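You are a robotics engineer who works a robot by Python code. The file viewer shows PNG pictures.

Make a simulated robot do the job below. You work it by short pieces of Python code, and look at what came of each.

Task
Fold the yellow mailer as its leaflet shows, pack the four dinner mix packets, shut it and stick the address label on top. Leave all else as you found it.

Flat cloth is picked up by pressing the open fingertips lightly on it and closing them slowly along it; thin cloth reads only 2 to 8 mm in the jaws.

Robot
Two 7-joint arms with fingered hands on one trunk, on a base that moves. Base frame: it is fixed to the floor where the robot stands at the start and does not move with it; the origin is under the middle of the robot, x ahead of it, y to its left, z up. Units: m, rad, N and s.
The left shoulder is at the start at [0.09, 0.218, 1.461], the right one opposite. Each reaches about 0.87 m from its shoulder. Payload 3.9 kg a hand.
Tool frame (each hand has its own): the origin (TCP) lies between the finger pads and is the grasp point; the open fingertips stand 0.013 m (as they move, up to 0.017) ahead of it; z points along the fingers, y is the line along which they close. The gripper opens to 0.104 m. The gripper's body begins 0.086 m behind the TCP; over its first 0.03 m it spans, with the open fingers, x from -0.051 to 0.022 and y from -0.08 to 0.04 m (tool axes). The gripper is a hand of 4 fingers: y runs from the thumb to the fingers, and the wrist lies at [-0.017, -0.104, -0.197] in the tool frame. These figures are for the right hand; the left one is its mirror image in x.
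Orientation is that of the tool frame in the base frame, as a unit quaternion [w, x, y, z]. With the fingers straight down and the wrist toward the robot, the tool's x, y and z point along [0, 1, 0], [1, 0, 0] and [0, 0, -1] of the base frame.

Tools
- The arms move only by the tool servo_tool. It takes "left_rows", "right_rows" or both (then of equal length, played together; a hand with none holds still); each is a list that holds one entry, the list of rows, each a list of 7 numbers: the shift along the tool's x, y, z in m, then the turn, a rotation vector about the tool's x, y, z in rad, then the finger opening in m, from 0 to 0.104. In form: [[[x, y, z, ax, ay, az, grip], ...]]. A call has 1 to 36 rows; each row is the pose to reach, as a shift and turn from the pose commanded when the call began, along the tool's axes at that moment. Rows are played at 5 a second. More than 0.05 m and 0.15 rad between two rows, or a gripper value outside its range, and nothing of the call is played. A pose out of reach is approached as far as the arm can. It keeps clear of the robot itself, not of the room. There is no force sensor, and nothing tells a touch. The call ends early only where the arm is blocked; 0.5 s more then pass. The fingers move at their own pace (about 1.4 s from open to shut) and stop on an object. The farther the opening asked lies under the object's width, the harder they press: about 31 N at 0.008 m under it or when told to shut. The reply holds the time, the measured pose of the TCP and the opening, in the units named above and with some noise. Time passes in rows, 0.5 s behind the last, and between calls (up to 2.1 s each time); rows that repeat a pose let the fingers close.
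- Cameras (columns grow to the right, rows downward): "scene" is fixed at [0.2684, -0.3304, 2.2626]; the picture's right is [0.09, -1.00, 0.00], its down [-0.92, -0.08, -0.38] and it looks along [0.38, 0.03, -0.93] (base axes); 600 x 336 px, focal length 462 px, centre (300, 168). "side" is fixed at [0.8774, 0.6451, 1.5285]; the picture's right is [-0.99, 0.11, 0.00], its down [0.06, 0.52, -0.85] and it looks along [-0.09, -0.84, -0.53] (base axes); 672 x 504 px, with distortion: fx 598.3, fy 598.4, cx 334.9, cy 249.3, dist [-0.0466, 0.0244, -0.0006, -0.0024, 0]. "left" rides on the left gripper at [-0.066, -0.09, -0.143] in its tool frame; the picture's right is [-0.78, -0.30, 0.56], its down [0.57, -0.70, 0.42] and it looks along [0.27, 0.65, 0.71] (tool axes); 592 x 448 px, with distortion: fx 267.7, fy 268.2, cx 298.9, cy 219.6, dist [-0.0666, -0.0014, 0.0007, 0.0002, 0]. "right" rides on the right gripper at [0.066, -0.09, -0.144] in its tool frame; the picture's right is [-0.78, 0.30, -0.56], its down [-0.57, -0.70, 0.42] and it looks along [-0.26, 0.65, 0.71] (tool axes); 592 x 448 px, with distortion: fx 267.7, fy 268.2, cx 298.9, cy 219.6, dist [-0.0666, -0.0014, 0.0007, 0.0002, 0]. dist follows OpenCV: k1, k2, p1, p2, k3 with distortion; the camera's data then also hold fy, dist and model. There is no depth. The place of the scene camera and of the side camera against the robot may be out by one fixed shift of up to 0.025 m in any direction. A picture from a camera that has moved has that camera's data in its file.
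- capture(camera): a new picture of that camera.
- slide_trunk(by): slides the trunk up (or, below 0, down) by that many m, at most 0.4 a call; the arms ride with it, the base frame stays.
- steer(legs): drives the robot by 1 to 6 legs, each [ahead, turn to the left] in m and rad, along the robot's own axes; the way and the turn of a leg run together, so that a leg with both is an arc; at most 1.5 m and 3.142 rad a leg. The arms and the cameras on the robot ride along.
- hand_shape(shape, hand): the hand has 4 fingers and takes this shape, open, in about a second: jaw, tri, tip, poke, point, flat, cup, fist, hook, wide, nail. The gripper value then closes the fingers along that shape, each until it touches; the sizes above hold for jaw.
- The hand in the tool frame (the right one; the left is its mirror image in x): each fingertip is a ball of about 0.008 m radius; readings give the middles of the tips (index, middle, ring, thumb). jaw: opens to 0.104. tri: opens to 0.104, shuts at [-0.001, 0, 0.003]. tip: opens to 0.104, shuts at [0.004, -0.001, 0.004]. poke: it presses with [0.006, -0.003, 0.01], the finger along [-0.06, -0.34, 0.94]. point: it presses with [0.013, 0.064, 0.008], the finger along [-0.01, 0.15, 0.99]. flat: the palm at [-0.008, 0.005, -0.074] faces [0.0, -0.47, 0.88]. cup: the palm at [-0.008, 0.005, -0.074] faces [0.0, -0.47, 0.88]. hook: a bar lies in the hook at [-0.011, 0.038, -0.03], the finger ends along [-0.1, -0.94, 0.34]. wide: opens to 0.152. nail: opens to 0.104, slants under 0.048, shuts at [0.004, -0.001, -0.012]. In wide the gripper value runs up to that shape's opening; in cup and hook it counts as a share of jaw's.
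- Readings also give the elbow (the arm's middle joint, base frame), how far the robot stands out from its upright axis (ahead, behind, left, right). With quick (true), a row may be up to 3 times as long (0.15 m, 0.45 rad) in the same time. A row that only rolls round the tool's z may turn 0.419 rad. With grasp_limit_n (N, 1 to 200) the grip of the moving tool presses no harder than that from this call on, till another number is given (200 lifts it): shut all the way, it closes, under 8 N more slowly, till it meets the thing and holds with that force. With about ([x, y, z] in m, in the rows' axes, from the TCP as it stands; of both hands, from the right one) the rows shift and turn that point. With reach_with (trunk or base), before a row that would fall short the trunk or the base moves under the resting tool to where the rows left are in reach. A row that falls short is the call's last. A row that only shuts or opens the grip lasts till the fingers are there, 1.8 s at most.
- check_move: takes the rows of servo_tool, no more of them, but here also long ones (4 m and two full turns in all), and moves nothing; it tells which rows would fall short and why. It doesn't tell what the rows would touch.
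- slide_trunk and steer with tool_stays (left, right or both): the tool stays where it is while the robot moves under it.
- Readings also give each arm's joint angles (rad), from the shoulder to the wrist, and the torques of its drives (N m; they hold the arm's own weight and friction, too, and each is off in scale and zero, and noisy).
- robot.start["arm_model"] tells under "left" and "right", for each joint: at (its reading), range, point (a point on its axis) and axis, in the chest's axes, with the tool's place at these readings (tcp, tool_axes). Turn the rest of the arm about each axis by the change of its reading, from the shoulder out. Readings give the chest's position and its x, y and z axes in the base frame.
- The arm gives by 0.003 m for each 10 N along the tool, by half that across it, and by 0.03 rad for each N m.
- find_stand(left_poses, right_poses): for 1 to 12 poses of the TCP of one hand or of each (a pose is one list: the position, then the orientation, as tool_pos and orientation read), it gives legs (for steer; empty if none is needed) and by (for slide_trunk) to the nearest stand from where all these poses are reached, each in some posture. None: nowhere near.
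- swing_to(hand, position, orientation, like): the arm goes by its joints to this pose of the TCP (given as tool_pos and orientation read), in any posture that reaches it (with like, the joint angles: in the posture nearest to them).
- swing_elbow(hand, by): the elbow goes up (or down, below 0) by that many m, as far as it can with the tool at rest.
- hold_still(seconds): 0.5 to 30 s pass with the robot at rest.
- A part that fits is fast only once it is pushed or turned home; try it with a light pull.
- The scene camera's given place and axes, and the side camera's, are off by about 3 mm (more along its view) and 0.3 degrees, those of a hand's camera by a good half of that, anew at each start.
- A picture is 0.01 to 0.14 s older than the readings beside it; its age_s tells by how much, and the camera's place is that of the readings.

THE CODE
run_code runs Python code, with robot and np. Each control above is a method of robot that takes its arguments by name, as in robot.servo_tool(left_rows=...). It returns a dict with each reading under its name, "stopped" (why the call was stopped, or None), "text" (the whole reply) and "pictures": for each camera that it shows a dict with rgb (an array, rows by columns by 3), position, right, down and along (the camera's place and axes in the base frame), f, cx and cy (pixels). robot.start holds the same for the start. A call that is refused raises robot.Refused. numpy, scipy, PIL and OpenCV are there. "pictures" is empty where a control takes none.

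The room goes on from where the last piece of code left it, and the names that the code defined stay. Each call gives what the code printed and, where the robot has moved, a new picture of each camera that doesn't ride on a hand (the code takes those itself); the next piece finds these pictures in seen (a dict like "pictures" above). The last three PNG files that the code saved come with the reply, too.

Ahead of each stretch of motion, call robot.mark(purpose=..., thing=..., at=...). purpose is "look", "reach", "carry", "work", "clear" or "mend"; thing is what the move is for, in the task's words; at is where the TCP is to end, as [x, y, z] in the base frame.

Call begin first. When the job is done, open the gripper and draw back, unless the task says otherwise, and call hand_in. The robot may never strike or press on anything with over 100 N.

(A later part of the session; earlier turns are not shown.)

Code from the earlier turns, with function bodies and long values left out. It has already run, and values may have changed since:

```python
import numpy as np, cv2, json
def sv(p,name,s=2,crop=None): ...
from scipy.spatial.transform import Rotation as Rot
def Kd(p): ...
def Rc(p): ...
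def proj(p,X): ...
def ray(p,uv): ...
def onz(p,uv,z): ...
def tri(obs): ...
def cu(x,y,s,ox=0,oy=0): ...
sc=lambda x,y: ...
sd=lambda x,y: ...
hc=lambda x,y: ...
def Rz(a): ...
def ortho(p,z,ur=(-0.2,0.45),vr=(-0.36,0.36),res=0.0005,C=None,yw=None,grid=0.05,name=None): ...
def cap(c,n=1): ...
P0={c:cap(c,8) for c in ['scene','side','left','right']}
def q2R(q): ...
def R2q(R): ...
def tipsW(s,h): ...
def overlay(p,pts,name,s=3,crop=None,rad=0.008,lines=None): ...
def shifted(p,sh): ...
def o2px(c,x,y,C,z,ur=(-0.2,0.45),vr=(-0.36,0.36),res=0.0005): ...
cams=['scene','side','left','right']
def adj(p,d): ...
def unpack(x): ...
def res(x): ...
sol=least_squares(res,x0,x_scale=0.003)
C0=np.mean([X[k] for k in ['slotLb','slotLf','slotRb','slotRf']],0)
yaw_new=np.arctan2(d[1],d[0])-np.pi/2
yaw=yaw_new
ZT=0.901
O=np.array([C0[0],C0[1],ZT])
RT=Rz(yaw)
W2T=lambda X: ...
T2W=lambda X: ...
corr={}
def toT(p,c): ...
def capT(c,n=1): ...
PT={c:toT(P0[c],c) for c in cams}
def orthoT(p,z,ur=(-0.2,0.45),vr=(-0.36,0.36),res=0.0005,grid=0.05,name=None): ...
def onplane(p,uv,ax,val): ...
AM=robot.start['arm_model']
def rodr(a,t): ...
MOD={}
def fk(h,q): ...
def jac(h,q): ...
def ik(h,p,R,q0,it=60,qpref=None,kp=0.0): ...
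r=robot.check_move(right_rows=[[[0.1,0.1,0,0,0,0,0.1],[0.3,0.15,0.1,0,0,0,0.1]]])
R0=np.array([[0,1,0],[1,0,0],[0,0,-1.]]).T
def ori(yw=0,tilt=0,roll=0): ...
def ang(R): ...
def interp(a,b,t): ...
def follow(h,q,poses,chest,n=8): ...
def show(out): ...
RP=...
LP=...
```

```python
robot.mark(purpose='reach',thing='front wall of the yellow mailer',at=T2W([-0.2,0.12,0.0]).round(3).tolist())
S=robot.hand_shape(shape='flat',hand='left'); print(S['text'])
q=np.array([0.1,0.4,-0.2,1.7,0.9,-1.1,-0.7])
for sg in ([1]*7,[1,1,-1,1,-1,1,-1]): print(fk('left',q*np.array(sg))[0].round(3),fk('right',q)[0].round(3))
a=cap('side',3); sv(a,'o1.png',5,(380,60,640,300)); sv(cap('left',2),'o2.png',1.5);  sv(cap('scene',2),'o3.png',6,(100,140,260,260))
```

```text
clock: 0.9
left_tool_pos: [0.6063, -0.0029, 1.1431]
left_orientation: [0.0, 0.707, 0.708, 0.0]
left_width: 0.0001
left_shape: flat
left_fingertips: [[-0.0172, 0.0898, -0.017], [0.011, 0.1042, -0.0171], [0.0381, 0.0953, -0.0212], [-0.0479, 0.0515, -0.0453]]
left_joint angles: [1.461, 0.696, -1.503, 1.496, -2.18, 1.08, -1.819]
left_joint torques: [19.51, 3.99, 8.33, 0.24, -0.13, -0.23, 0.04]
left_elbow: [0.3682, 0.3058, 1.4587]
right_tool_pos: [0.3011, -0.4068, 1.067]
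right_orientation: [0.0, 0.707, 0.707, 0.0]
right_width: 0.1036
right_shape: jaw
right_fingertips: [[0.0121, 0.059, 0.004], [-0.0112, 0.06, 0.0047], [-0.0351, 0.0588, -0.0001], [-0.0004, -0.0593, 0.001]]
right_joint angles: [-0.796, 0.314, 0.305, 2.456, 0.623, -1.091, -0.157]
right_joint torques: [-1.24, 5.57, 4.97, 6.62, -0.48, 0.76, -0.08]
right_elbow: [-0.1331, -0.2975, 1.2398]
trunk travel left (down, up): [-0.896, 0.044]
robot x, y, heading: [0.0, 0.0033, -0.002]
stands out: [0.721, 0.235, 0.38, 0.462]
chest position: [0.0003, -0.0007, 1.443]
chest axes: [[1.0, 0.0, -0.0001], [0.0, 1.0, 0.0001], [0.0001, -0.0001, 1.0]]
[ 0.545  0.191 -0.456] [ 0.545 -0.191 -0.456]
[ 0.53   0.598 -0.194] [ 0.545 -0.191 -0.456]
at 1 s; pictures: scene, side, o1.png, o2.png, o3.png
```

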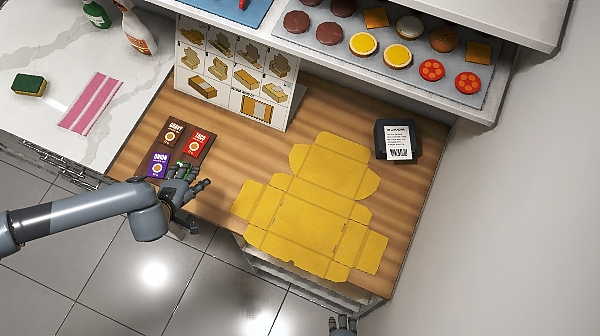

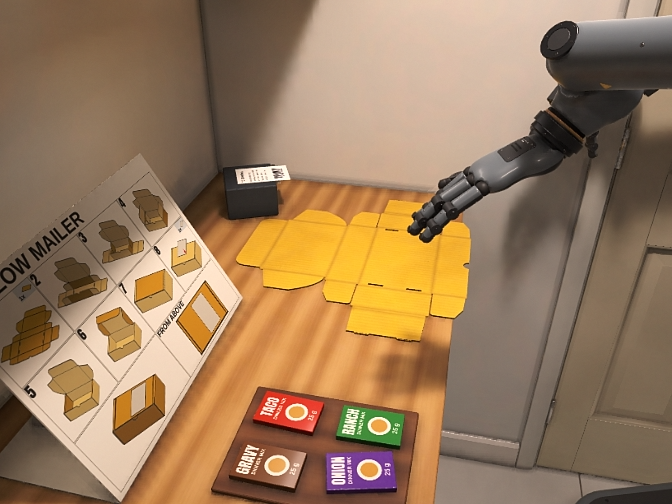

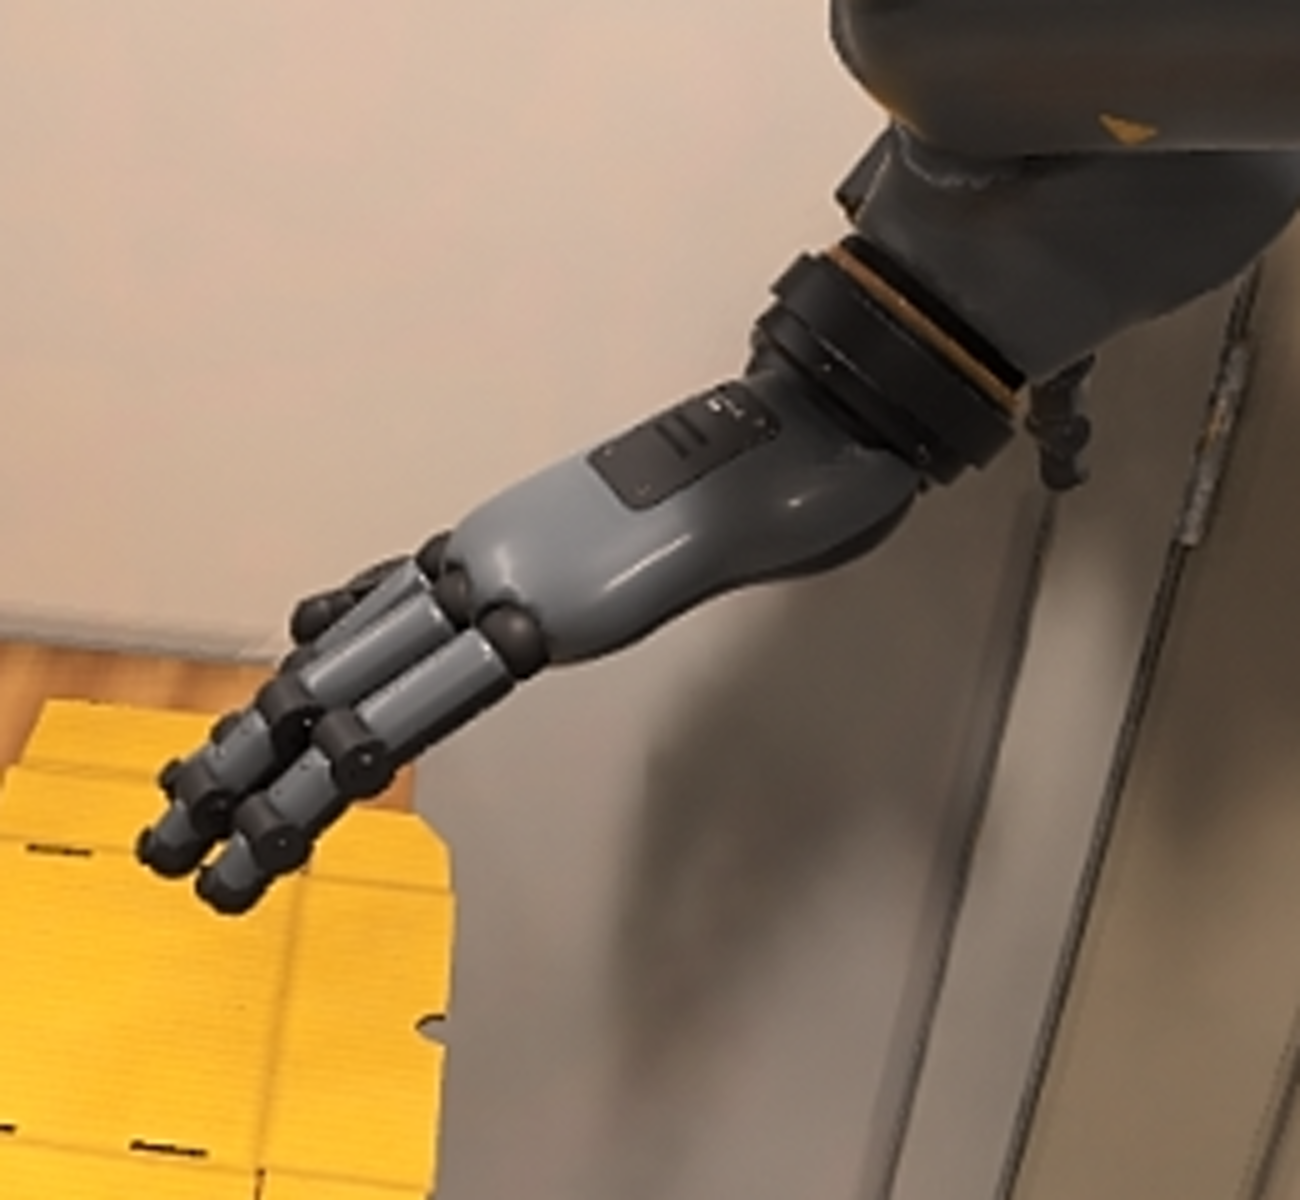

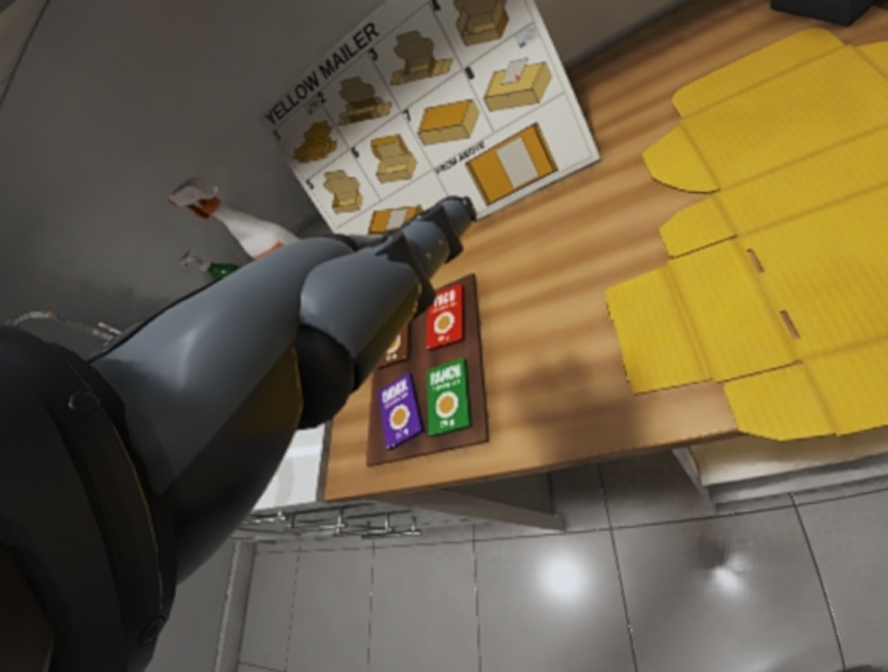

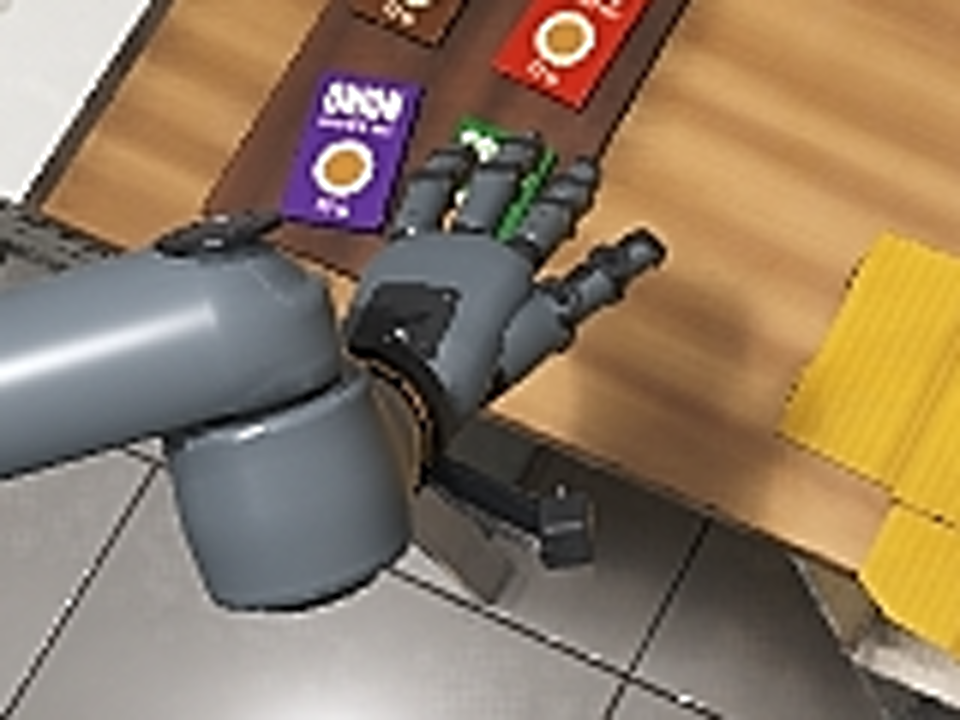

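```python
from scipy.interpolate import PchipInterpolator
FLATL=np.array(S['left_fingertips']); MIR=np.array([-1,1,1]); FLATR=FLATL*MIR
def poseT(s,h): return W2T(s[h+'_tool_pos']),RT.T@q2R(s[h+'_orientation'])
def chestT(s): return W2T(s['chest position']),RT.T@np.array(s['chest axes']).T
def tipsT(s,h): p,R=poseT(s,h); return p+np.array(s[h+'_fingertips'])@R.T
CMD={h:[*poseT(S,h),0.104] for h in('left','right')}
def status(s=None):
    s=s or S
    print('t',s['clock'],'stopped',s['stopped'],'chest',chestT(s)[0].round(3))
    for h in('left','right'):
        p,R=poseT(s,h); c=CMD[h]
        print(h,s[h+'_shape'],p.round(4),ang(R),'w',s[h+'_width'],'dev',((p-c[0])*1000).round(1),np.degrees(Rot.from_matrix(R@c[1].T).as_rotvec()).round(1),'elb',W2T(s[h+'_elbow']).round(2),'q',s[h+'_joint angles'])
        print('   tips',tipsT(s,h).round(4).tolist())
def spline(h,keys,start=None):
    """keys: (pos,R,grip,nrows); smooth through the keys"""
    st=start or CMD[h]; ks=[(np.array(st[0]),st[1],st[2],0)]
    for k in keys:
        k=list(k)
        for i in range(3):
            if k[i] is None: k[i]=ks[-1][i]
        ks.append((np.array(k[0],float),k[1],k[2],k[3]))
    t=np.cumsum([k[3] for k in ks]); Rm=ks[len(ks)//2][1]
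    Y=np.array([np.r_[k[0],Rot.from_matrix(k[1]@Rm.T).as_rotvec(),k[2]] for k in ks])
    f=PchipInterpolator(np.r_[-1,t,t[-1]+1],np.vstack([Y[0],Y,Y[-1]]))
    return [(y[:3],Rot.from_rotvec(y[3:6]).as_matrix()@Rm,float(y[6])) for y in f(np.arange(1,t[-1]+1))]
def rows_of(h,path,c=None):
    c=c or CMD[h]
    return [[*map(float,c[1].T@(p-c[0])),*map(float,Rot.from_matrix(c[1].T@R).as_rotvec()),float(np.clip(g,0,0.152))] for p,R,g in path]
def steps(h,path):
    P=[tuple(CMD[h])]+list(path)
    return max(np.linalg.norm(a[0]-b[0]) for a,b in zip(P[:-1],P[1:])),max(Rot.from_matrix(a[1].T@b[1]).magnitude() for a,b in zip(P[:-1],P[1:]))
def move(left=None,right=None,quiet=False,**kw):
    global S
    paths={h:list(p) for h,p in(('left',left),('right',right)) if p}
    n=max(len(p) for p in paths.values())
    for h,p in paths.items():
        p+=[p[-1]]*(n-len(p)); a,b=steps(h,p); assert a<0.0499 and b<0.1499,(h,a,b)
    nch=int(np.ceil(n/36)); edges=np.linspace(0,n,nch+1).round().astype(int)
    for i,j in zip(edges[:-1],edges[1:]):
        S=robot.servo_tool(**{h+'_rows':[rows_of(h,p[i:j])] for h,p in paths.items()},**kw)
        for h,p in paths.items(): CMD[h]=list(p[j-1])
        extra=[l for l in S['text'].split('\n') if not l.startswith(('clock','left_','right_','trunk','robot x','stands','chest'))]
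        if extra: print('TEXT',extra)
        if S['stopped']: break
    if not quiet: status()
    return S
def resync(h): CMD[h][:2]=poseT(S,h)
def mark(purpose,thing,at): robot.mark(purpose=purpose,thing=thing,at=T2W(at).round(3).tolist())
def check(left=None,right=None):
    paths={h:list(p) for h,p in(('left',left),('right',right)) if p}
    n=max(len(p) for p in paths.values())
    for h,p in paths.items():
        p+=[p[-1]]*(n-len(p)); print(h,'n',len(p),'steps',np.round(steps(h,p),3))
        o=follow(h,np.array(S[h+'_joint angles']),[x[:2] for x in p],chestT(S),1)
        print('  err %.3f ymin %.2f marg %.2f'%(max(x['e'] for x in o),min(x['ymin'] for x in o),min(x['marg'].min() for x in o))); show(o[-1:])
    idx=np.unique(np.linspace(0,n-1,min(n,36)).round().astype(int))
    print(robot.check_move(**{h+'_rows':[rows_of(h,[p[i] for i in idx])] for h,p in paths.items()})['text'].split('fingertips at')[0][:900])
def touch(tips,R,hinge,dirv,nrm,d,along,gap=0.0092):
    """TCP such that the leading tip lies gap off the panel's mid-plane (on side nrm), d from the hinge; 'along'=(axis, value) for the middle tip"""
    Tp=tips@R.T; i=np.argmin(Tp@nrm)
    p=np.array(hinge)+d*np.array(dirv)+gap*np.array(nrm)-Tp[i]
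    ax=np.array(along[0],float); p+=ax*(along[1]-(p+Tp[1])@ax); return p
def front(th): t=np.radians(th); return np.array([-np.cos(t),0,np.sin(t)]),np.array([-np.sin(t),0,-np.cos(t)])
for yw in(-40,-50):
    RA=ori(yw,20); print((FLATL@RA.T).round(3))
    pA=np.array([-0.16,0.07,0.05])-RA@FLATL[1]
    LP=[(pA,RA),(pA+[0.035,-0.02,-0.065],RA),(touch(FLATL[:3],ori(yw,10),(-0.0665,0,0.0015),*front(115),0.048,((0,1,0),0.04)),ori(yw,10)),((0.05,0.31,0.0),ori(-70,15)),((0.1,0.28,0.03),ori(-100,10)),((0,0.2,0.13),ori(-90,30)),((0,0.2,0.03),ori(-90,0)),((0.09,0.53,0.02),ori(-90,0))]
    for cx,cz in[(-0.48,0.46),(-0.51,0.44)]:
        ch=(np.array([cx,0.17,cz]),np.eye(3)); print(yw,cx,cz)
        show(follow('left',np.array([-0.3,0.5,-0.4,2.0,0.9,-0.5,-0.7]),LP,ch))
```

```text
[[ 0.049 -0.064  0.047]
 [ 0.078 -0.051  0.052]
 [ 0.088 -0.024  0.053]
 [-0.006 -0.058  0.06 ]]
-40 -0.48 0.46
  q [-1.04  0.02 -0.85  2.14  0.04 -0.4  -0.72] err 0.000 elb [-0.65  0.34  0.29] wr [-0.35  0.24  0.15] ymin 0.21 marg 0.11 j1
  q [-0.84 -0.08 -0.76  1.87  0.11 -0.33 -0.72] err 0.000 elb [-0.61  0.33  0.25] wr [-0.32  0.22  0.08] ymin 0.19 marg 0.31 j1
  q [-0.85 -0.34 -0.83  2.   -0.24 -0.78 -0.6 ] err 0.000 elb [-0.58  0.26  0.26] wr [-0.24  0.2   0.19] ymin 0.17 marg 0.06 j2
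  q [ 0.15  0.12  0.01  1.6   0.96 -1.38 -1.2 ] err 0.000 elb [-0.34  0.43  0.18] wr [0.01 0.46 0.16] ymin 0.20 marg 0.52 j2
  q [ 0.61  0.21 -0.12  1.1   1.11 -1.63 -1.49] err 0.000 elb [-0.21  0.43  0.25] wr [0.14 0.41 0.21] ymin 0.37 marg 0.38 j6
  q [ 0.17  0.02 -0.03  1.85  1.2  -1.66 -1.13] err 0.000 elb [-0.33  0.39  0.18] wr [0.02 0.39 0.25] ymin 0.34 marg 0.34 j6
  q [ 0.22  0.08 -0.36  1.71  0.74 -1.56 -1.03] err 0.000 elb [-0.32  0.4   0.18] wr [0.02 0.3  0.23] ymin 0.27 marg 0.45 j6
  q [ 0.57  0.53  0.03  0.96  1.11 -1.68 -1.68] err 0.000 elb [-0.22  0.52  0.27] wr [0.11 0.63 0.22] ymin 0.31 marg 0.33 j6
-40 -0.51 0.44
  q [-0.98 -0.01 -0.86  2.18 -0.03 -0.5  -0.64] err 0.000 elb [-0.67  0.34  0.26] wr [-0.35  0.24  0.15] ymin 0.21 marg 0.18 j1
  q [-0.78 -0.1  -0.76  1.9   0.05 -0.41 -0.64] err 0.000 elb [-0.62  0.32  0.22] wr [-0.32  0.22  0.08] ymin 0.19 marg 0.30 j2
  q [-0.72 -0.35 -0.8   2.   -0.25 -0.87 -0.52] err 0.000 elb [-0.58  0.26  0.22] wr [-0.24  0.2   0.19] ymin 0.17 marg 0.05 j2
  q [ 0.25  0.1   0.05  1.53  0.94 -1.42 -1.18] err 0.000 elb [-0.34  0.42  0.17] wr [0.01 0.46 0.16] ymin 0.20 marg 0.51 j2
  q [ 0.75  0.2  -0.08  0.93  1.1  -1.63 -1.53] err 0.000 elb [-0.21  0.42  0.25] wr [0.14 0.41 0.21] ymin 0.37 marg 0.37 j6
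  q [ 0.29 -0.01  0.03  1.76  1.18 -1.71 -1.12] err 0.000 elb [-0.33  0.38  0.17] wr [0.02 0.39 0.25] ymin 0.34 marg 0.30 j6
  q [ 0.32  0.05 -0.3   1.64  0.74 -1.6  -1.04] err 0.000 elb [-0.32  0.39  0.17] wr [0.02 0.3  0.23] ymin 0.27 marg 0.40 j6
  q [ 0.73  0.52  0.02  0.76  1.08 -1.68 -1.73] err 0.000 elb [-0.22  0.51  0.28] wr [0.11 0.63 0.22] ymin 0.31 marg 0.33 j6
[[ 0.037 -0.071  0.047]
 [ 0.068 -0.063  0.052]
 [ 0.082 -0.039  0.053]
 [-0.016 -0.056  0.06 ]]
-50 -0.48 0.46
  q [-0.85  0.19 -0.81  2.2   0.21 -0.54 -0.71] err 0.000 elb [-0.63  0.4   0.26] wr [-0.32  0.27  0.15] ymin 0.24 marg 0.31 j1
  q [-0.66  0.11 -0.76  1.92  0.3  -0.45 -0.72] err 0.000 elb [-0.58  0.39  0.22] wr [-0.29  0.25  0.08] ymin 0.22 marg 0.49 j1
  q [-0.61 -0.13 -0.77  2.06 -0.02 -0.93 -0.58] err 0.000 elb [-0.55  0.32  0.21] wr [-0.22  0.22  0.19] ymin 0.19 marg 0.27 j2
  q [ 0.14  0.25 -0.1   1.61  1.07 -1.28 -1.14] err 0.000 elb [-0.34  0.46  0.19] wr [0.01 0.46 0.16] ymin 0.22 marg 0.65 j2
  q [ 0.62  0.29 -0.24  1.11  1.24 -1.57 -1.46] err 0.000 elb [-0.21  0.45  0.25] wr [0.14 0.41 0.21] ymin 0.37 marg 0.44 j6
  q [ 0.18  0.17 -0.12  1.85  1.32 -1.54 -1.09] err 0.000 elb [-0.33  0.44  0.18] wr [0.02 0.39 0.25] ymin 0.34 marg 0.47 j6
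  q [ 0.26  0.22 -0.45  1.73  0.86 -1.47 -0.95] err 0.000 elb [-0.31  0.44  0.19] wr [0.02 0.3  0.23] ymin 0.27 marg 0.53 j6
  q [ 0.56  0.6  -0.09  0.97  1.25 -1.63 -1.65] err 0.000 elb [-0.23  0.54  0.28] wr [0.11 0.63 0.22] ymin 0.31 marg 0.38 j6
-50 -0.51 0.44
  q [-0.77  0.17 -0.8   2.23  0.18 -0.63 -0.63] err 0.000 elb [-0.64  0.4   0.22] wr [-0.32  0.27  0.15] ymin 0.24 marg 0.28 j4
  q [-0.59  0.09 -0.75  1.95  0.26 -0.53 -0.65] err 0.000 elb [-0.59  0.39  0.19] wr [-0.29  0.25  0.08] ymin 0.22 marg 0.49 j2
  q [-0.48 -0.12 -0.74  2.05 -0.   -1.01 -0.5 ] err 0.000 elb [-0.55  0.33  0.18] wr [-0.22  0.22  0.19] ymin 0.19 marg 0.28 j2
  q [ 0.24  0.25 -0.08  1.54  1.07 -1.31 -1.12] err 0.000 elb [-0.34  0.46  0.17] wr [0.01 0.46 0.16] ymin 0.22 marg 0.65 j2
  q [ 0.75  0.27 -0.22  0.95  1.24 -1.58 -1.5 ] err 0.000 elb [-0.21  0.43  0.26] wr [0.14 0.41 0.21] ymin 0.37 marg 0.43 j6
  q [ 0.29  0.16 -0.09  1.77  1.33 -1.57 -1.07] err 0.000 elb [-0.33  0.43  0.17] wr [0.02 0.39 0.25] ymin 0.34 marg 0.44 j6
  q [ 0.36  0.21 -0.42  1.66  0.89 -1.5  -0.95] err 0.000 elb [-0.31  0.43  0.18] wr [0.02 0.3  0.23] ymin 0.27 marg 0.50 j6
  q [ 0.73  0.59 -0.12  0.77  1.23 -1.63 -1.7 ] err 0.000 elb [-0.22  0.52  0.29] wr [0.11 0.63 0.22] ymin 0.31 marg 0.38 j6
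at 1 s; pictures: none, as the robot has not moved
```

```python
RA=ori(-50,20); pA=np.array([-0.165,0.08,0.06])-RA@FLATL[1]
chF=np.array([-0.495,0.163,0.46])
pc=pA-chF
q,e=ik('left',pc,RA,np.array([-0.5,0.8,-0.7,2.25,0.7,-0.5,-0.5])); print(q.round(2),e,fk('left',q)[2].round(2))
cp=np.array(S['chest position']); 
mark('reach','front wall of the yellow mailer',pA)
S=robot.swing_to(hand='left',position=(cp+pc).tolist(),orientation=R2q(RA),like=q.tolist()); resync('left'); print(S['stopped']); status()
if not S['stopped']:
    S=robot.steer(legs=[[0.227,0]]); resync('left');resync('right'); print(S['text'])
    status()
```

```text
[-0.74  0.35 -0.83  2.24  0.12 -0.51 -0.45] 1.1209020452873869e-06 [[ 0.07  0.15  0.  ]
 [ 0.06  0.22  0.01]
 [-0.    0.24 -0.05]
 [-0.13  0.28 -0.21]
 [-0.05  0.21 -0.25]
 [ 0.17  0.12 -0.3 ]
 [ 0.2   0.08 -0.33]]
None
t 5.4 stopped None chest [-0.709  0.089  0.542]
left flat [-0.4547  0.1562  0.0904] [-30.9  19.8  -0.1] w 0.0001 dev [0. 0. 0.] [0. 0. 0.] elb [-0.92  0.32  0.33] q [-0.731, 0.361, -0.84, 2.231, 0.099, -0.503, -0.419]
   tips [[-0.3939, 0.1014, 0.1415], [-0.3707, 0.1186, 0.1406], [-0.3622, 0.1468, 0.1453], [-0.4445, 0.1023, 0.1536]]
right jaw [-0.2922 -0.1975  0.1659] [19. -0.  0.] w 0.1036 dev [ 0.3  0.1 -0.1] [0. 0. 0.] elb [-0.74 -0.24  0.34] q [-0.796, 0.314, 0.305, 2.454, 0.623, -1.091, -0.159]
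   tips [[-0.2403, -0.1669, 0.1619], [-0.2318, -0.1886, 0.1612], [-0.2252, -0.2116, 0.166], [-0.3481, -0.2172, 0.1649]]
clock: 7.3
left_tool_pos: [0.4896, -0.021, 0.9918]
left_orientation: [0.162, 0.926, 0.336, 0.061]
left_width: 0.0001
left_shape: flat
left_fingertips: [[-0.0155, 0.0918, -0.0209], [0.0108, 0.103, -0.0163], [0.0394, 0.0978, -0.0232], [-0.0411, 0.0557, -0.047]]
left_joint angles: [-0.731, 0.363, -0.84, 2.232, 0.099, -0.503, -0.419]
left_joint torques: [-3.75, -0.54, -1.22, 9.14, -0.62, 0.76, 0.03]
left_elbow: [0.1064, 0.2839, 1.2289]
right_tool_pos: [0.5272, -0.4081, 1.0667]
right_orientation: [0.001, 0.708, 0.706, 0.001]
right_width: 0.1039
right_shape: jaw
right_fingertips: [[0.0121, 0.059, 0.004], [-0.0112, 0.06, 0.0047], [-0.0351, 0.06, -0.0002], [-0.0004, -0.0593, 0.001]]
right_joint angles: [-0.796, 0.314, 0.305, 2.454, 0.623, -1.091, -0.157]
right_joint torques: [-1.71, 5.03, 4.82, 6.82, -0.39, 0.95, -0.09]
right_elbow: [0.0984, -0.2993, 1.2408]
trunk travel left (down, up): [-0.896, 0.044]
robot x, y, heading: [0.2328, 0.0011, 0.002]
stands out: [0.374, 0.235, 0.355, 0.462]
chest position: [0.226, -0.0005, 1.4425]
chest axes: [[1.0, -0.0021, 0.0036], [0.0021, 1.0, 0.0001], [-0.0036, -0.0001, 1.0]]
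t 7.3 stopped None chest [-0.496  0.162  0.541]
left flat [-0.2396  0.2285  0.0908] [-31.2  19.9   0.3] w 0.0001 dev [0. 0. 0.] [0. 0. 0.] elb [-0.7   0.39  0.33] q [-0.731, 0.363, -0.84, 2.232, 0.099, -0.503, -0.419]
   tips [[-0.1799, 0.1742, 0.1417], [-0.1559, 0.1904, 0.1413], [-0.1474, 0.2186, 0.1461], [-0.2298, 0.1743, 0.1538]]
right jaw [-0.0782 -0.1254  0.1657] [18.8  0.2  0. ] w 0.1039 dev [0. 0. 0.] [0. 0. 0.] elb [-0.52 -0.16  0.34] q [-0.796, 0.314, 0.305, 2.454, 0.623, -1.091, -0.157]
   tips [[-0.0262, -0.0949, 0.1619], [-0.0178, -0.1166, 0.1612], [-0.0101, -0.1392, 0.1661], [-0.1342, -0.1448, 0.1645]]
at 7 s; pictures: scene, side
```

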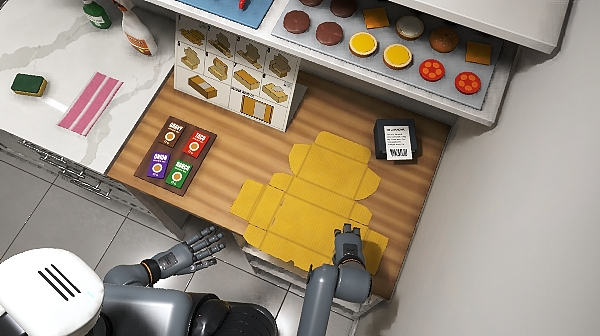

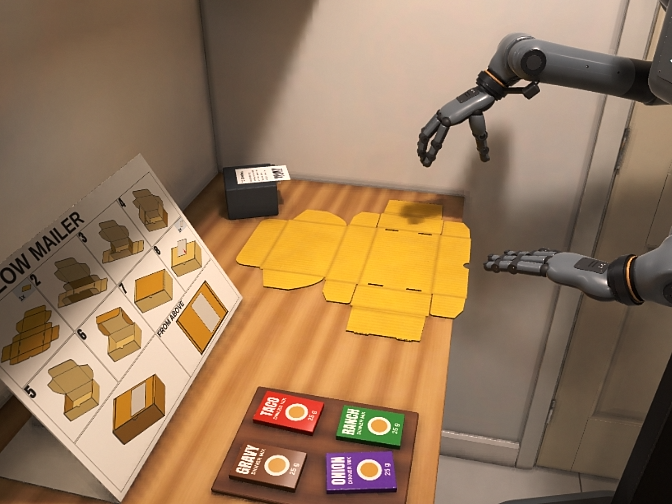

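```python
S=robot.steer(legs=[[0,-0.332]],tool_stays='right'); resync('left');resync('right'); status()
if not S['stopped']:
    S=robot.slide_trunk(by=-0.08); resync('left');resync('right'); status(); print(S['chest axes'],S['stands out'])
PL=capT('left',2);PR=capT('right',2)
sv(PL,'o1.png',2);sv(PR,'o2.png',2)
```

```text
t 10.9 stopped None chest [-0.492  0.163  0.543]
left flat [-0.2296  0.1423  0.0895] [-50.   19.8  -0. ] w 0.0001 dev [0. 0. 0.] [0. 0. 0.] elb [-0.61  0.45  0.33] q [-0.731, 0.36, -0.841, 2.229, 0.093, -0.501, -0.415]
   tips [[-0.19, 0.0707, 0.1411], [-0.1625, 0.0789, 0.1399], [-0.1453, 0.1031, 0.1444], [-0.2376, 0.0879, 0.1526]]
right jaw [-0.0767 -0.124   0.165 ] [18.6  0.1 -0.2] w 0.1039 dev [0. 0. 0.] [0. 0. 0.] elb [-0.51 -0.18  0.29] q [-0.394, 0.443, -0.044, 2.328, 0.489, -1.222, -0.094]
   tips [[-0.0246, -0.0937, 0.161], [-0.0162, -0.1154, 0.1604], [-0.0086, -0.1381, 0.1654], [-0.1327, -0.1433, 0.1639]]
t 12.4 stopped None chest [-0.492  0.164  0.462]
left flat [-0.2301  0.1424  0.0107] [-50.   19.8  -0. ] w 0.0001 dev [0. 0. 0.] [0. 0. 0.] elb [-0.62  0.45  0.25] q [-0.731, 0.361, -0.843, 2.232, 0.089, -0.504, -0.412]
   tips [[-0.1912, 0.0707, 0.0606], [-0.163, 0.0791, 0.0611], [-0.1457, 0.1033, 0.0656], [-0.238, 0.0881, 0.0738]]
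right jaw [-0.0762 -0.1237  0.0867] [18.6  0.2 -0.3] w 0.1039 dev [0. 0. 0.] [0. 0. 0.] elb [-0.52 -0.18  0.21] q [-0.394, 0.445, -0.042, 2.33, 0.49, -1.223, -0.093]
   tips [[-0.0242, -0.0934, 0.0828], [-0.0158, -0.1152, 0.0822], [-0.0082, -0.1378, 0.0873], [-0.1323, -0.1431, 0.0855]]
[[0.9446, -0.3281, 0.0001], [0.3281, 0.9446, 0.0001], [-0.0001, 0.0, 1.0]] [0.497, 0.235, 0.355, 0.411]
at 12 s; pictures: scene, side, o1.png, o2.png
```

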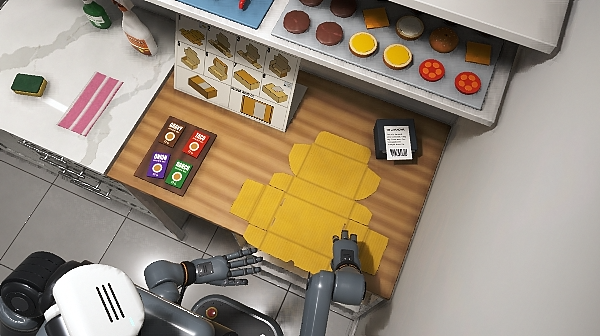

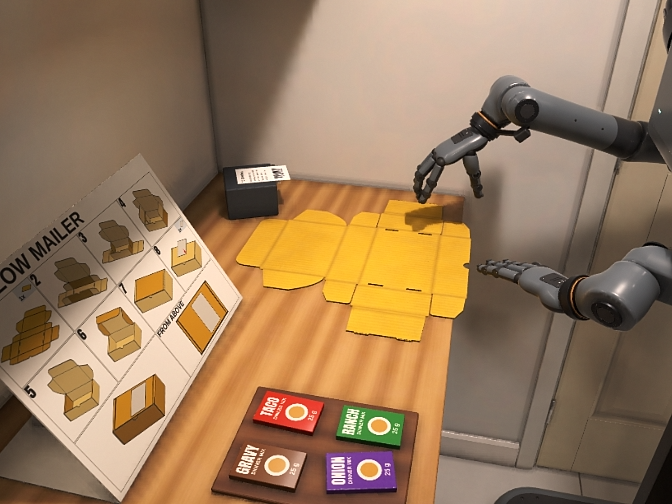

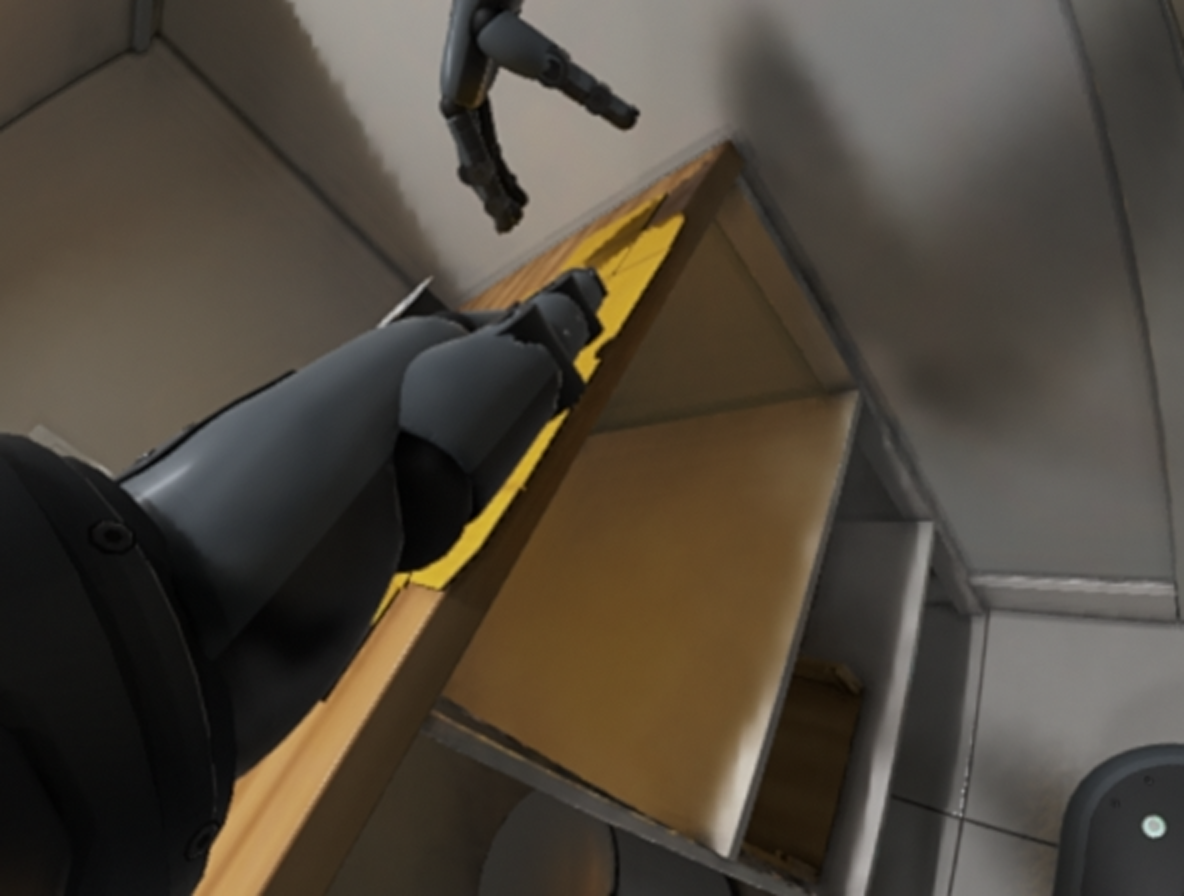

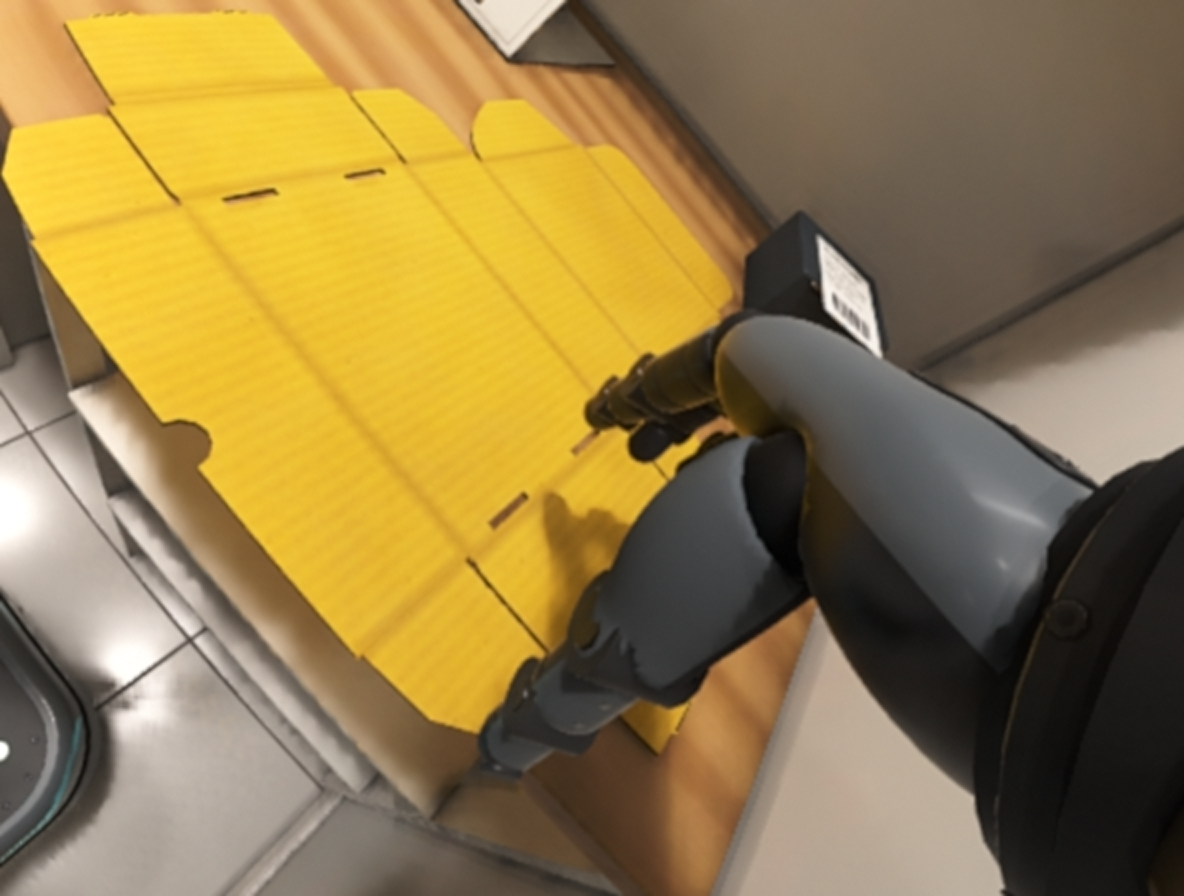

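```python
orthoT(PR,0.003,(-0.15,0.33),(-0.2,0.26),0.00033,0.025,name='o1.png');
TH=0.002
def Hm(p,ax,a):
    M=np.eye(4); R=rodr(np.array(ax,float),np.radians(a)); M[:3,:3]=R; M[:3,3]=np.array(p)-R@np.array(p,float); return M
D=dict(bx=0.0665,by=0.108,ey=0.105,H=0.0625,ly=0.097,lid=0.129)
def panels():
    bx,by,ey,H,ly,lid=[D[k] for k in('bx','by','ey','H','ly','lid')]; t=bx+H; l=t+lid
    P={'base':(None,None,None,[(-bx,-by),(bx,-by),(bx,by),(-bx,by)]),
       'F':('base',(-bx,0,0),(0,1,0),[(-bx,-ey),(-t,-ey),(-t,-0.01),(-t+0.01,0),(-t,0.01),(-t,ey),(-bx,ey)]),
       'B':('base',(bx,0,0),(0,-1,0),[(bx,-ey),(t,-ey),(t,ey),(bx,ey)]),
       'lid':('B',(t,0,0),(0,-1,0),[(t,-ly),(l,-ly),(l,ly),(t,ly)]),
       'tuck':('lid',(l,0,0),(0,-1,0),[(l,-0.094),(l+0.042,-0.092),(l+0.053,-0.087),(l+0.058,-0.076),(l+0.058,0.076),(l+0.053,0.087),(l+0.042,0.092),(l,0.094)])}
    for n,s in(('L',1),('R',-1)):
        ax=(s,0,0); m=lambda L:[(x,s*y) for x,y in L]
        P['eF'+n]=('F',(0,s*ey,0),ax,m([(-bx-0.0025,ey),(-bx-0.0025,0.167),(-0.111,0.167),(-0.1245,0.143),(-0.127,ey)]))
        P['eB'+n]=('B',(0,s*ey,0),ax,m([(bx+0.0025,ey),(bx+0.0025,0.167),(0.111,0.167),(0.1245,0.143),(0.127,ey)]))
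        P['S'+n]=('base',(0,s*by,0),ax,m([(-0.0675,by),(-0.0675,0.171),(0.0675,0.171),(0.0675,by)]))
        P['r'+n]=('S'+n,(0,s*0.171,0),ax,m([(-0.064,0.171),(-0.064,0.177),(0.064,0.177),(0.064,0.171)]))
        P['I'+n]=('r'+n,(0,s*0.177,0),ax,m([(-0.064,0.177),(-0.0605,0.2385),(-0.047,0.2385),(-0.045,0.241),(-0.025,0.241),(-0.023,0.2385),(0.023,0.2385),(0.025,0.241),(0.045,0.241),(0.047,0.2385),(0.0605,0.2385),(0.064,0.177)]))
        P['w'+n]=('lid',(0,s*ly,0),ax,m([(0.132,ly),(0.138,0.113),(0.152,0.130),(0.170,0.143),(0.188,0.151),(0.232,0.151),(0.251,ly)]))
    return P
BOX=dict(x=0,y=0,z=0.0015,yaw=0,pitch=0,roll=0,**{k:0 for k in panels() if k!='base'})
def frames(b):
    M=np.eye(4); M[:3,:3]=Rot.from_euler('ZYX',[b['yaw'],b['pitch'],b['roll']],degrees=True).as_matrix(); M[:3,3]=b['x'],b['y'],b['z']
    F={'base':M}
    for k,(par,p,ax,_) in panels().items():
        if par: F[k]=F[par]@Hm(p,ax,b[k])
    return F
def bpt(b,k,xy,dz=0,F=None): return ((F or frames(b))[k]@np.array([xy[0],xy[1],dz,1]))[:3]
def blines(b,only=None):
    F=frames(b); L=[]
    for k,(_,_,_,poly) in panels().items():
        if only and k not in only: continue
        L.append([bpt(b,k,q,F=F) for q in poly+poly[:1]])
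    if not only or 'base' in only:
        for sx in(1,-1):
            for sy in(1,-1): L.append([bpt(b,'base',(sx*x,sy*0.102),F=F) for x in(0.021,0.049)])
    return L
def view(c,name,b=None,s=None,crop=None,tips=True,p=None,only=None):
    p=p or capT(c,2); PT[c]=p
    s=s or 2
    overlay(p,list(tipsT(S,'left'))+list(tipsT(S,'right')) if tips else [],name,s,crop,lines=blines(b,only) if b else None); return p
view('right','o2.png',BOX); view('side','o3.png',BOX,4,(220,130,560,360));
```

```text
at 12 s; pictures: o1.png, o2.png, o3.png
```

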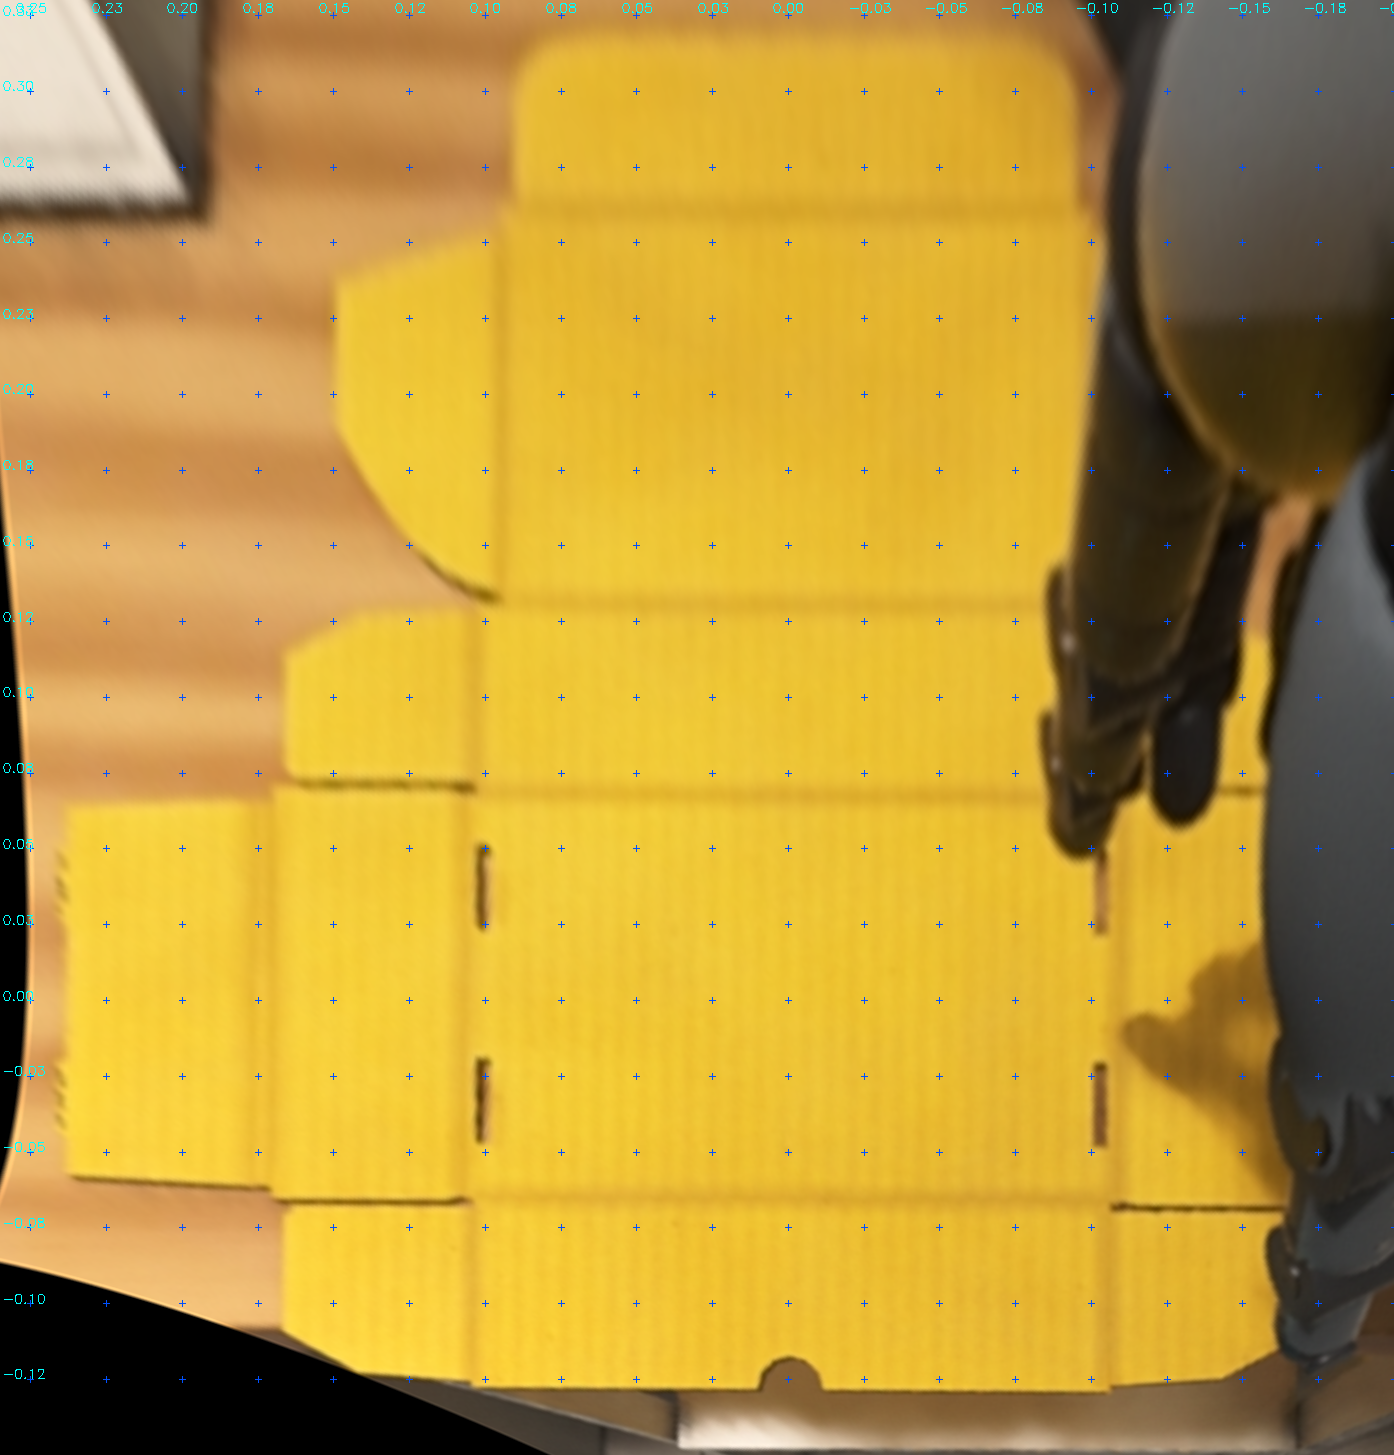

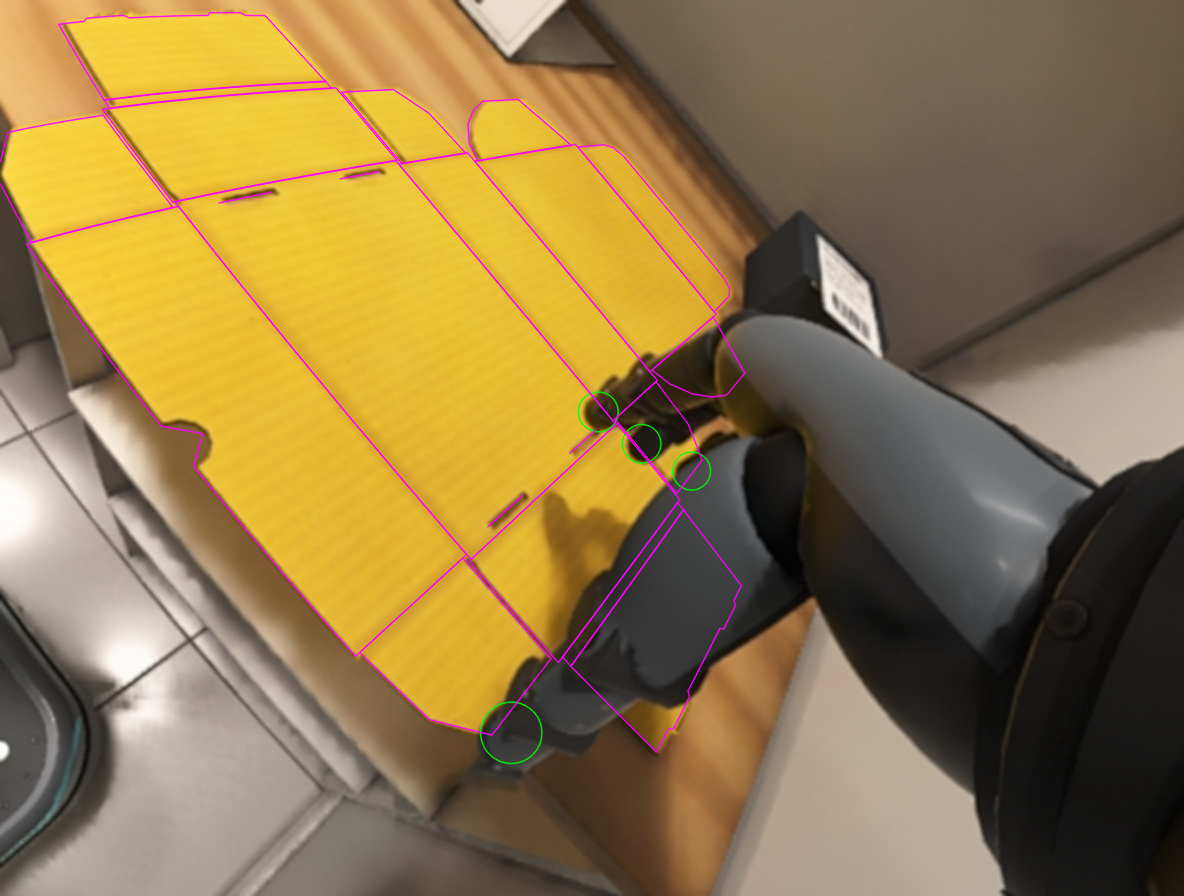

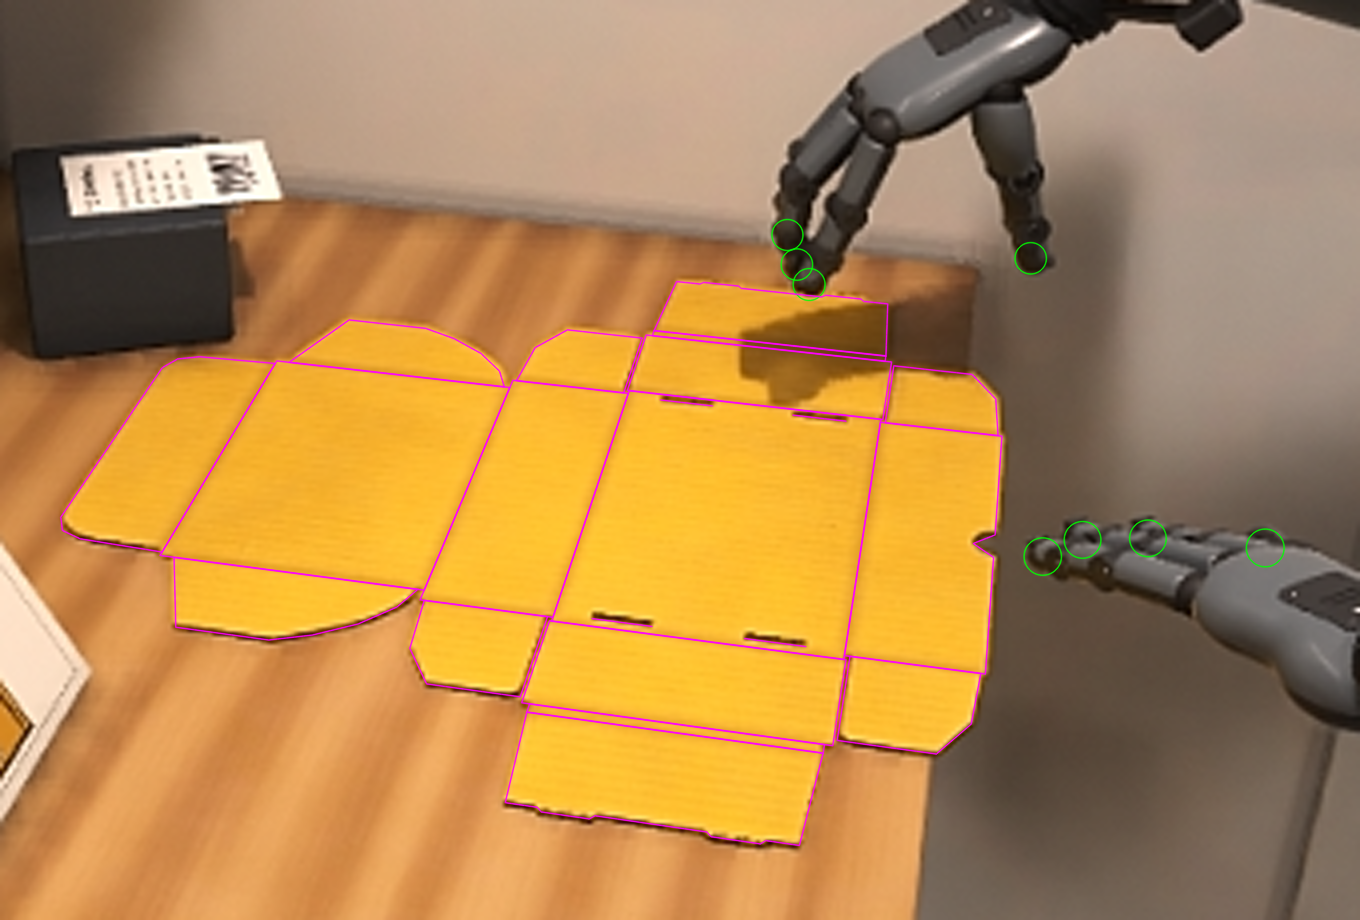

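```python
FLATL=np.array(S['left_fingertips']); FLATR=FLATL*MIR
RA=ori(-50,20); ring=RA@FLATL[2]
Lp=spline('left',[(np.array([-0.147,0.055,-0.008])-ring,RA,0.104,6),(np.array([-0.1215,0.032,-0.016])-ring,RA,0.104,4)])
Rp=spline('right',[((0.02,-0.005,0.05),ori(50,0),0.05,7),((0.028,0.01,0.026),ori(55,0),0.036,3)])
check(Lp,Rp)
mark('reach','base and front wall of the yellow mailer',Lp[-1][0])
move(Lp,Rp);
view('side','o3.png',BOX,4,(260,130,600,360)); view('left','o1.png',BOX);view('right','o2.png',BOX);
```

```text
left n 10 steps [0.02  0.001]
  err 0.000 ymin 0.17 marg 0.30
  q [-0.59  0.09 -0.86  1.8   0.06 -0.36 -0.46] err 0.000 elb [-0.57  0.38  0.21] wr [-0.3   0.21  0.08] ymin 0.17 marg 0.49 j2
right n 10 steps [0.031 0.107]
  err 0.000 ymin -0.19 marg 0.20
  q [ 0.13  0.47 -0.37  1.83  0.8  -1.18 -0.51] err 0.000 elb [-0.36 -0.18  0.21] wr [-0.02 -0.09  0.22] ymin -0.18 marg 0.69 j4
every row is in reach
left 
TEXT ["left joints allow a turn about the tool's z of: [4.363, 0.0]", "right joints allow a turn about the tool's z of: [1.396, -3.142]"]
t 14.9 stopped None chest [-0.492  0.164  0.462]
left flat [-0.2066  0.0711 -0.0715] [-50.   19.8  -0. ] w 0.0001 dev [-1.   0.1 -0.2] [0.1 0.2 0. ] elb [-0.57  0.38  0.21] q [-0.583, 0.096, -0.859, 1.798, 0.044, -0.365, -0.438]
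   tips [[-0.1678, -0.0007, -0.0216], [-0.1385, 0.0075, -0.0202], [-0.1223, 0.0319, -0.0166], [-0.2146, 0.0167, -0.0084]]
right jaw [0.0257 0.0094 0.0237] [55.1 -0.   0.3] w 0.0361 dev [-2.3 -0.6 -2.3] [0.1 0.2 0.1] elb [-0.36 -0.18  0.21] q [0.127, 0.476, -0.372, 1.827, 0.805, -1.173, -0.513]
   tips [[0.0308, 0.0336, 0.0197], [0.049, 0.0229, 0.0211], [0.0668, 0.0127, 0.0224], [0.0109, -0.0109, 0.0221]]
at 15 s; pictures: scene, side, o3.png, o1.png, o2.png
```

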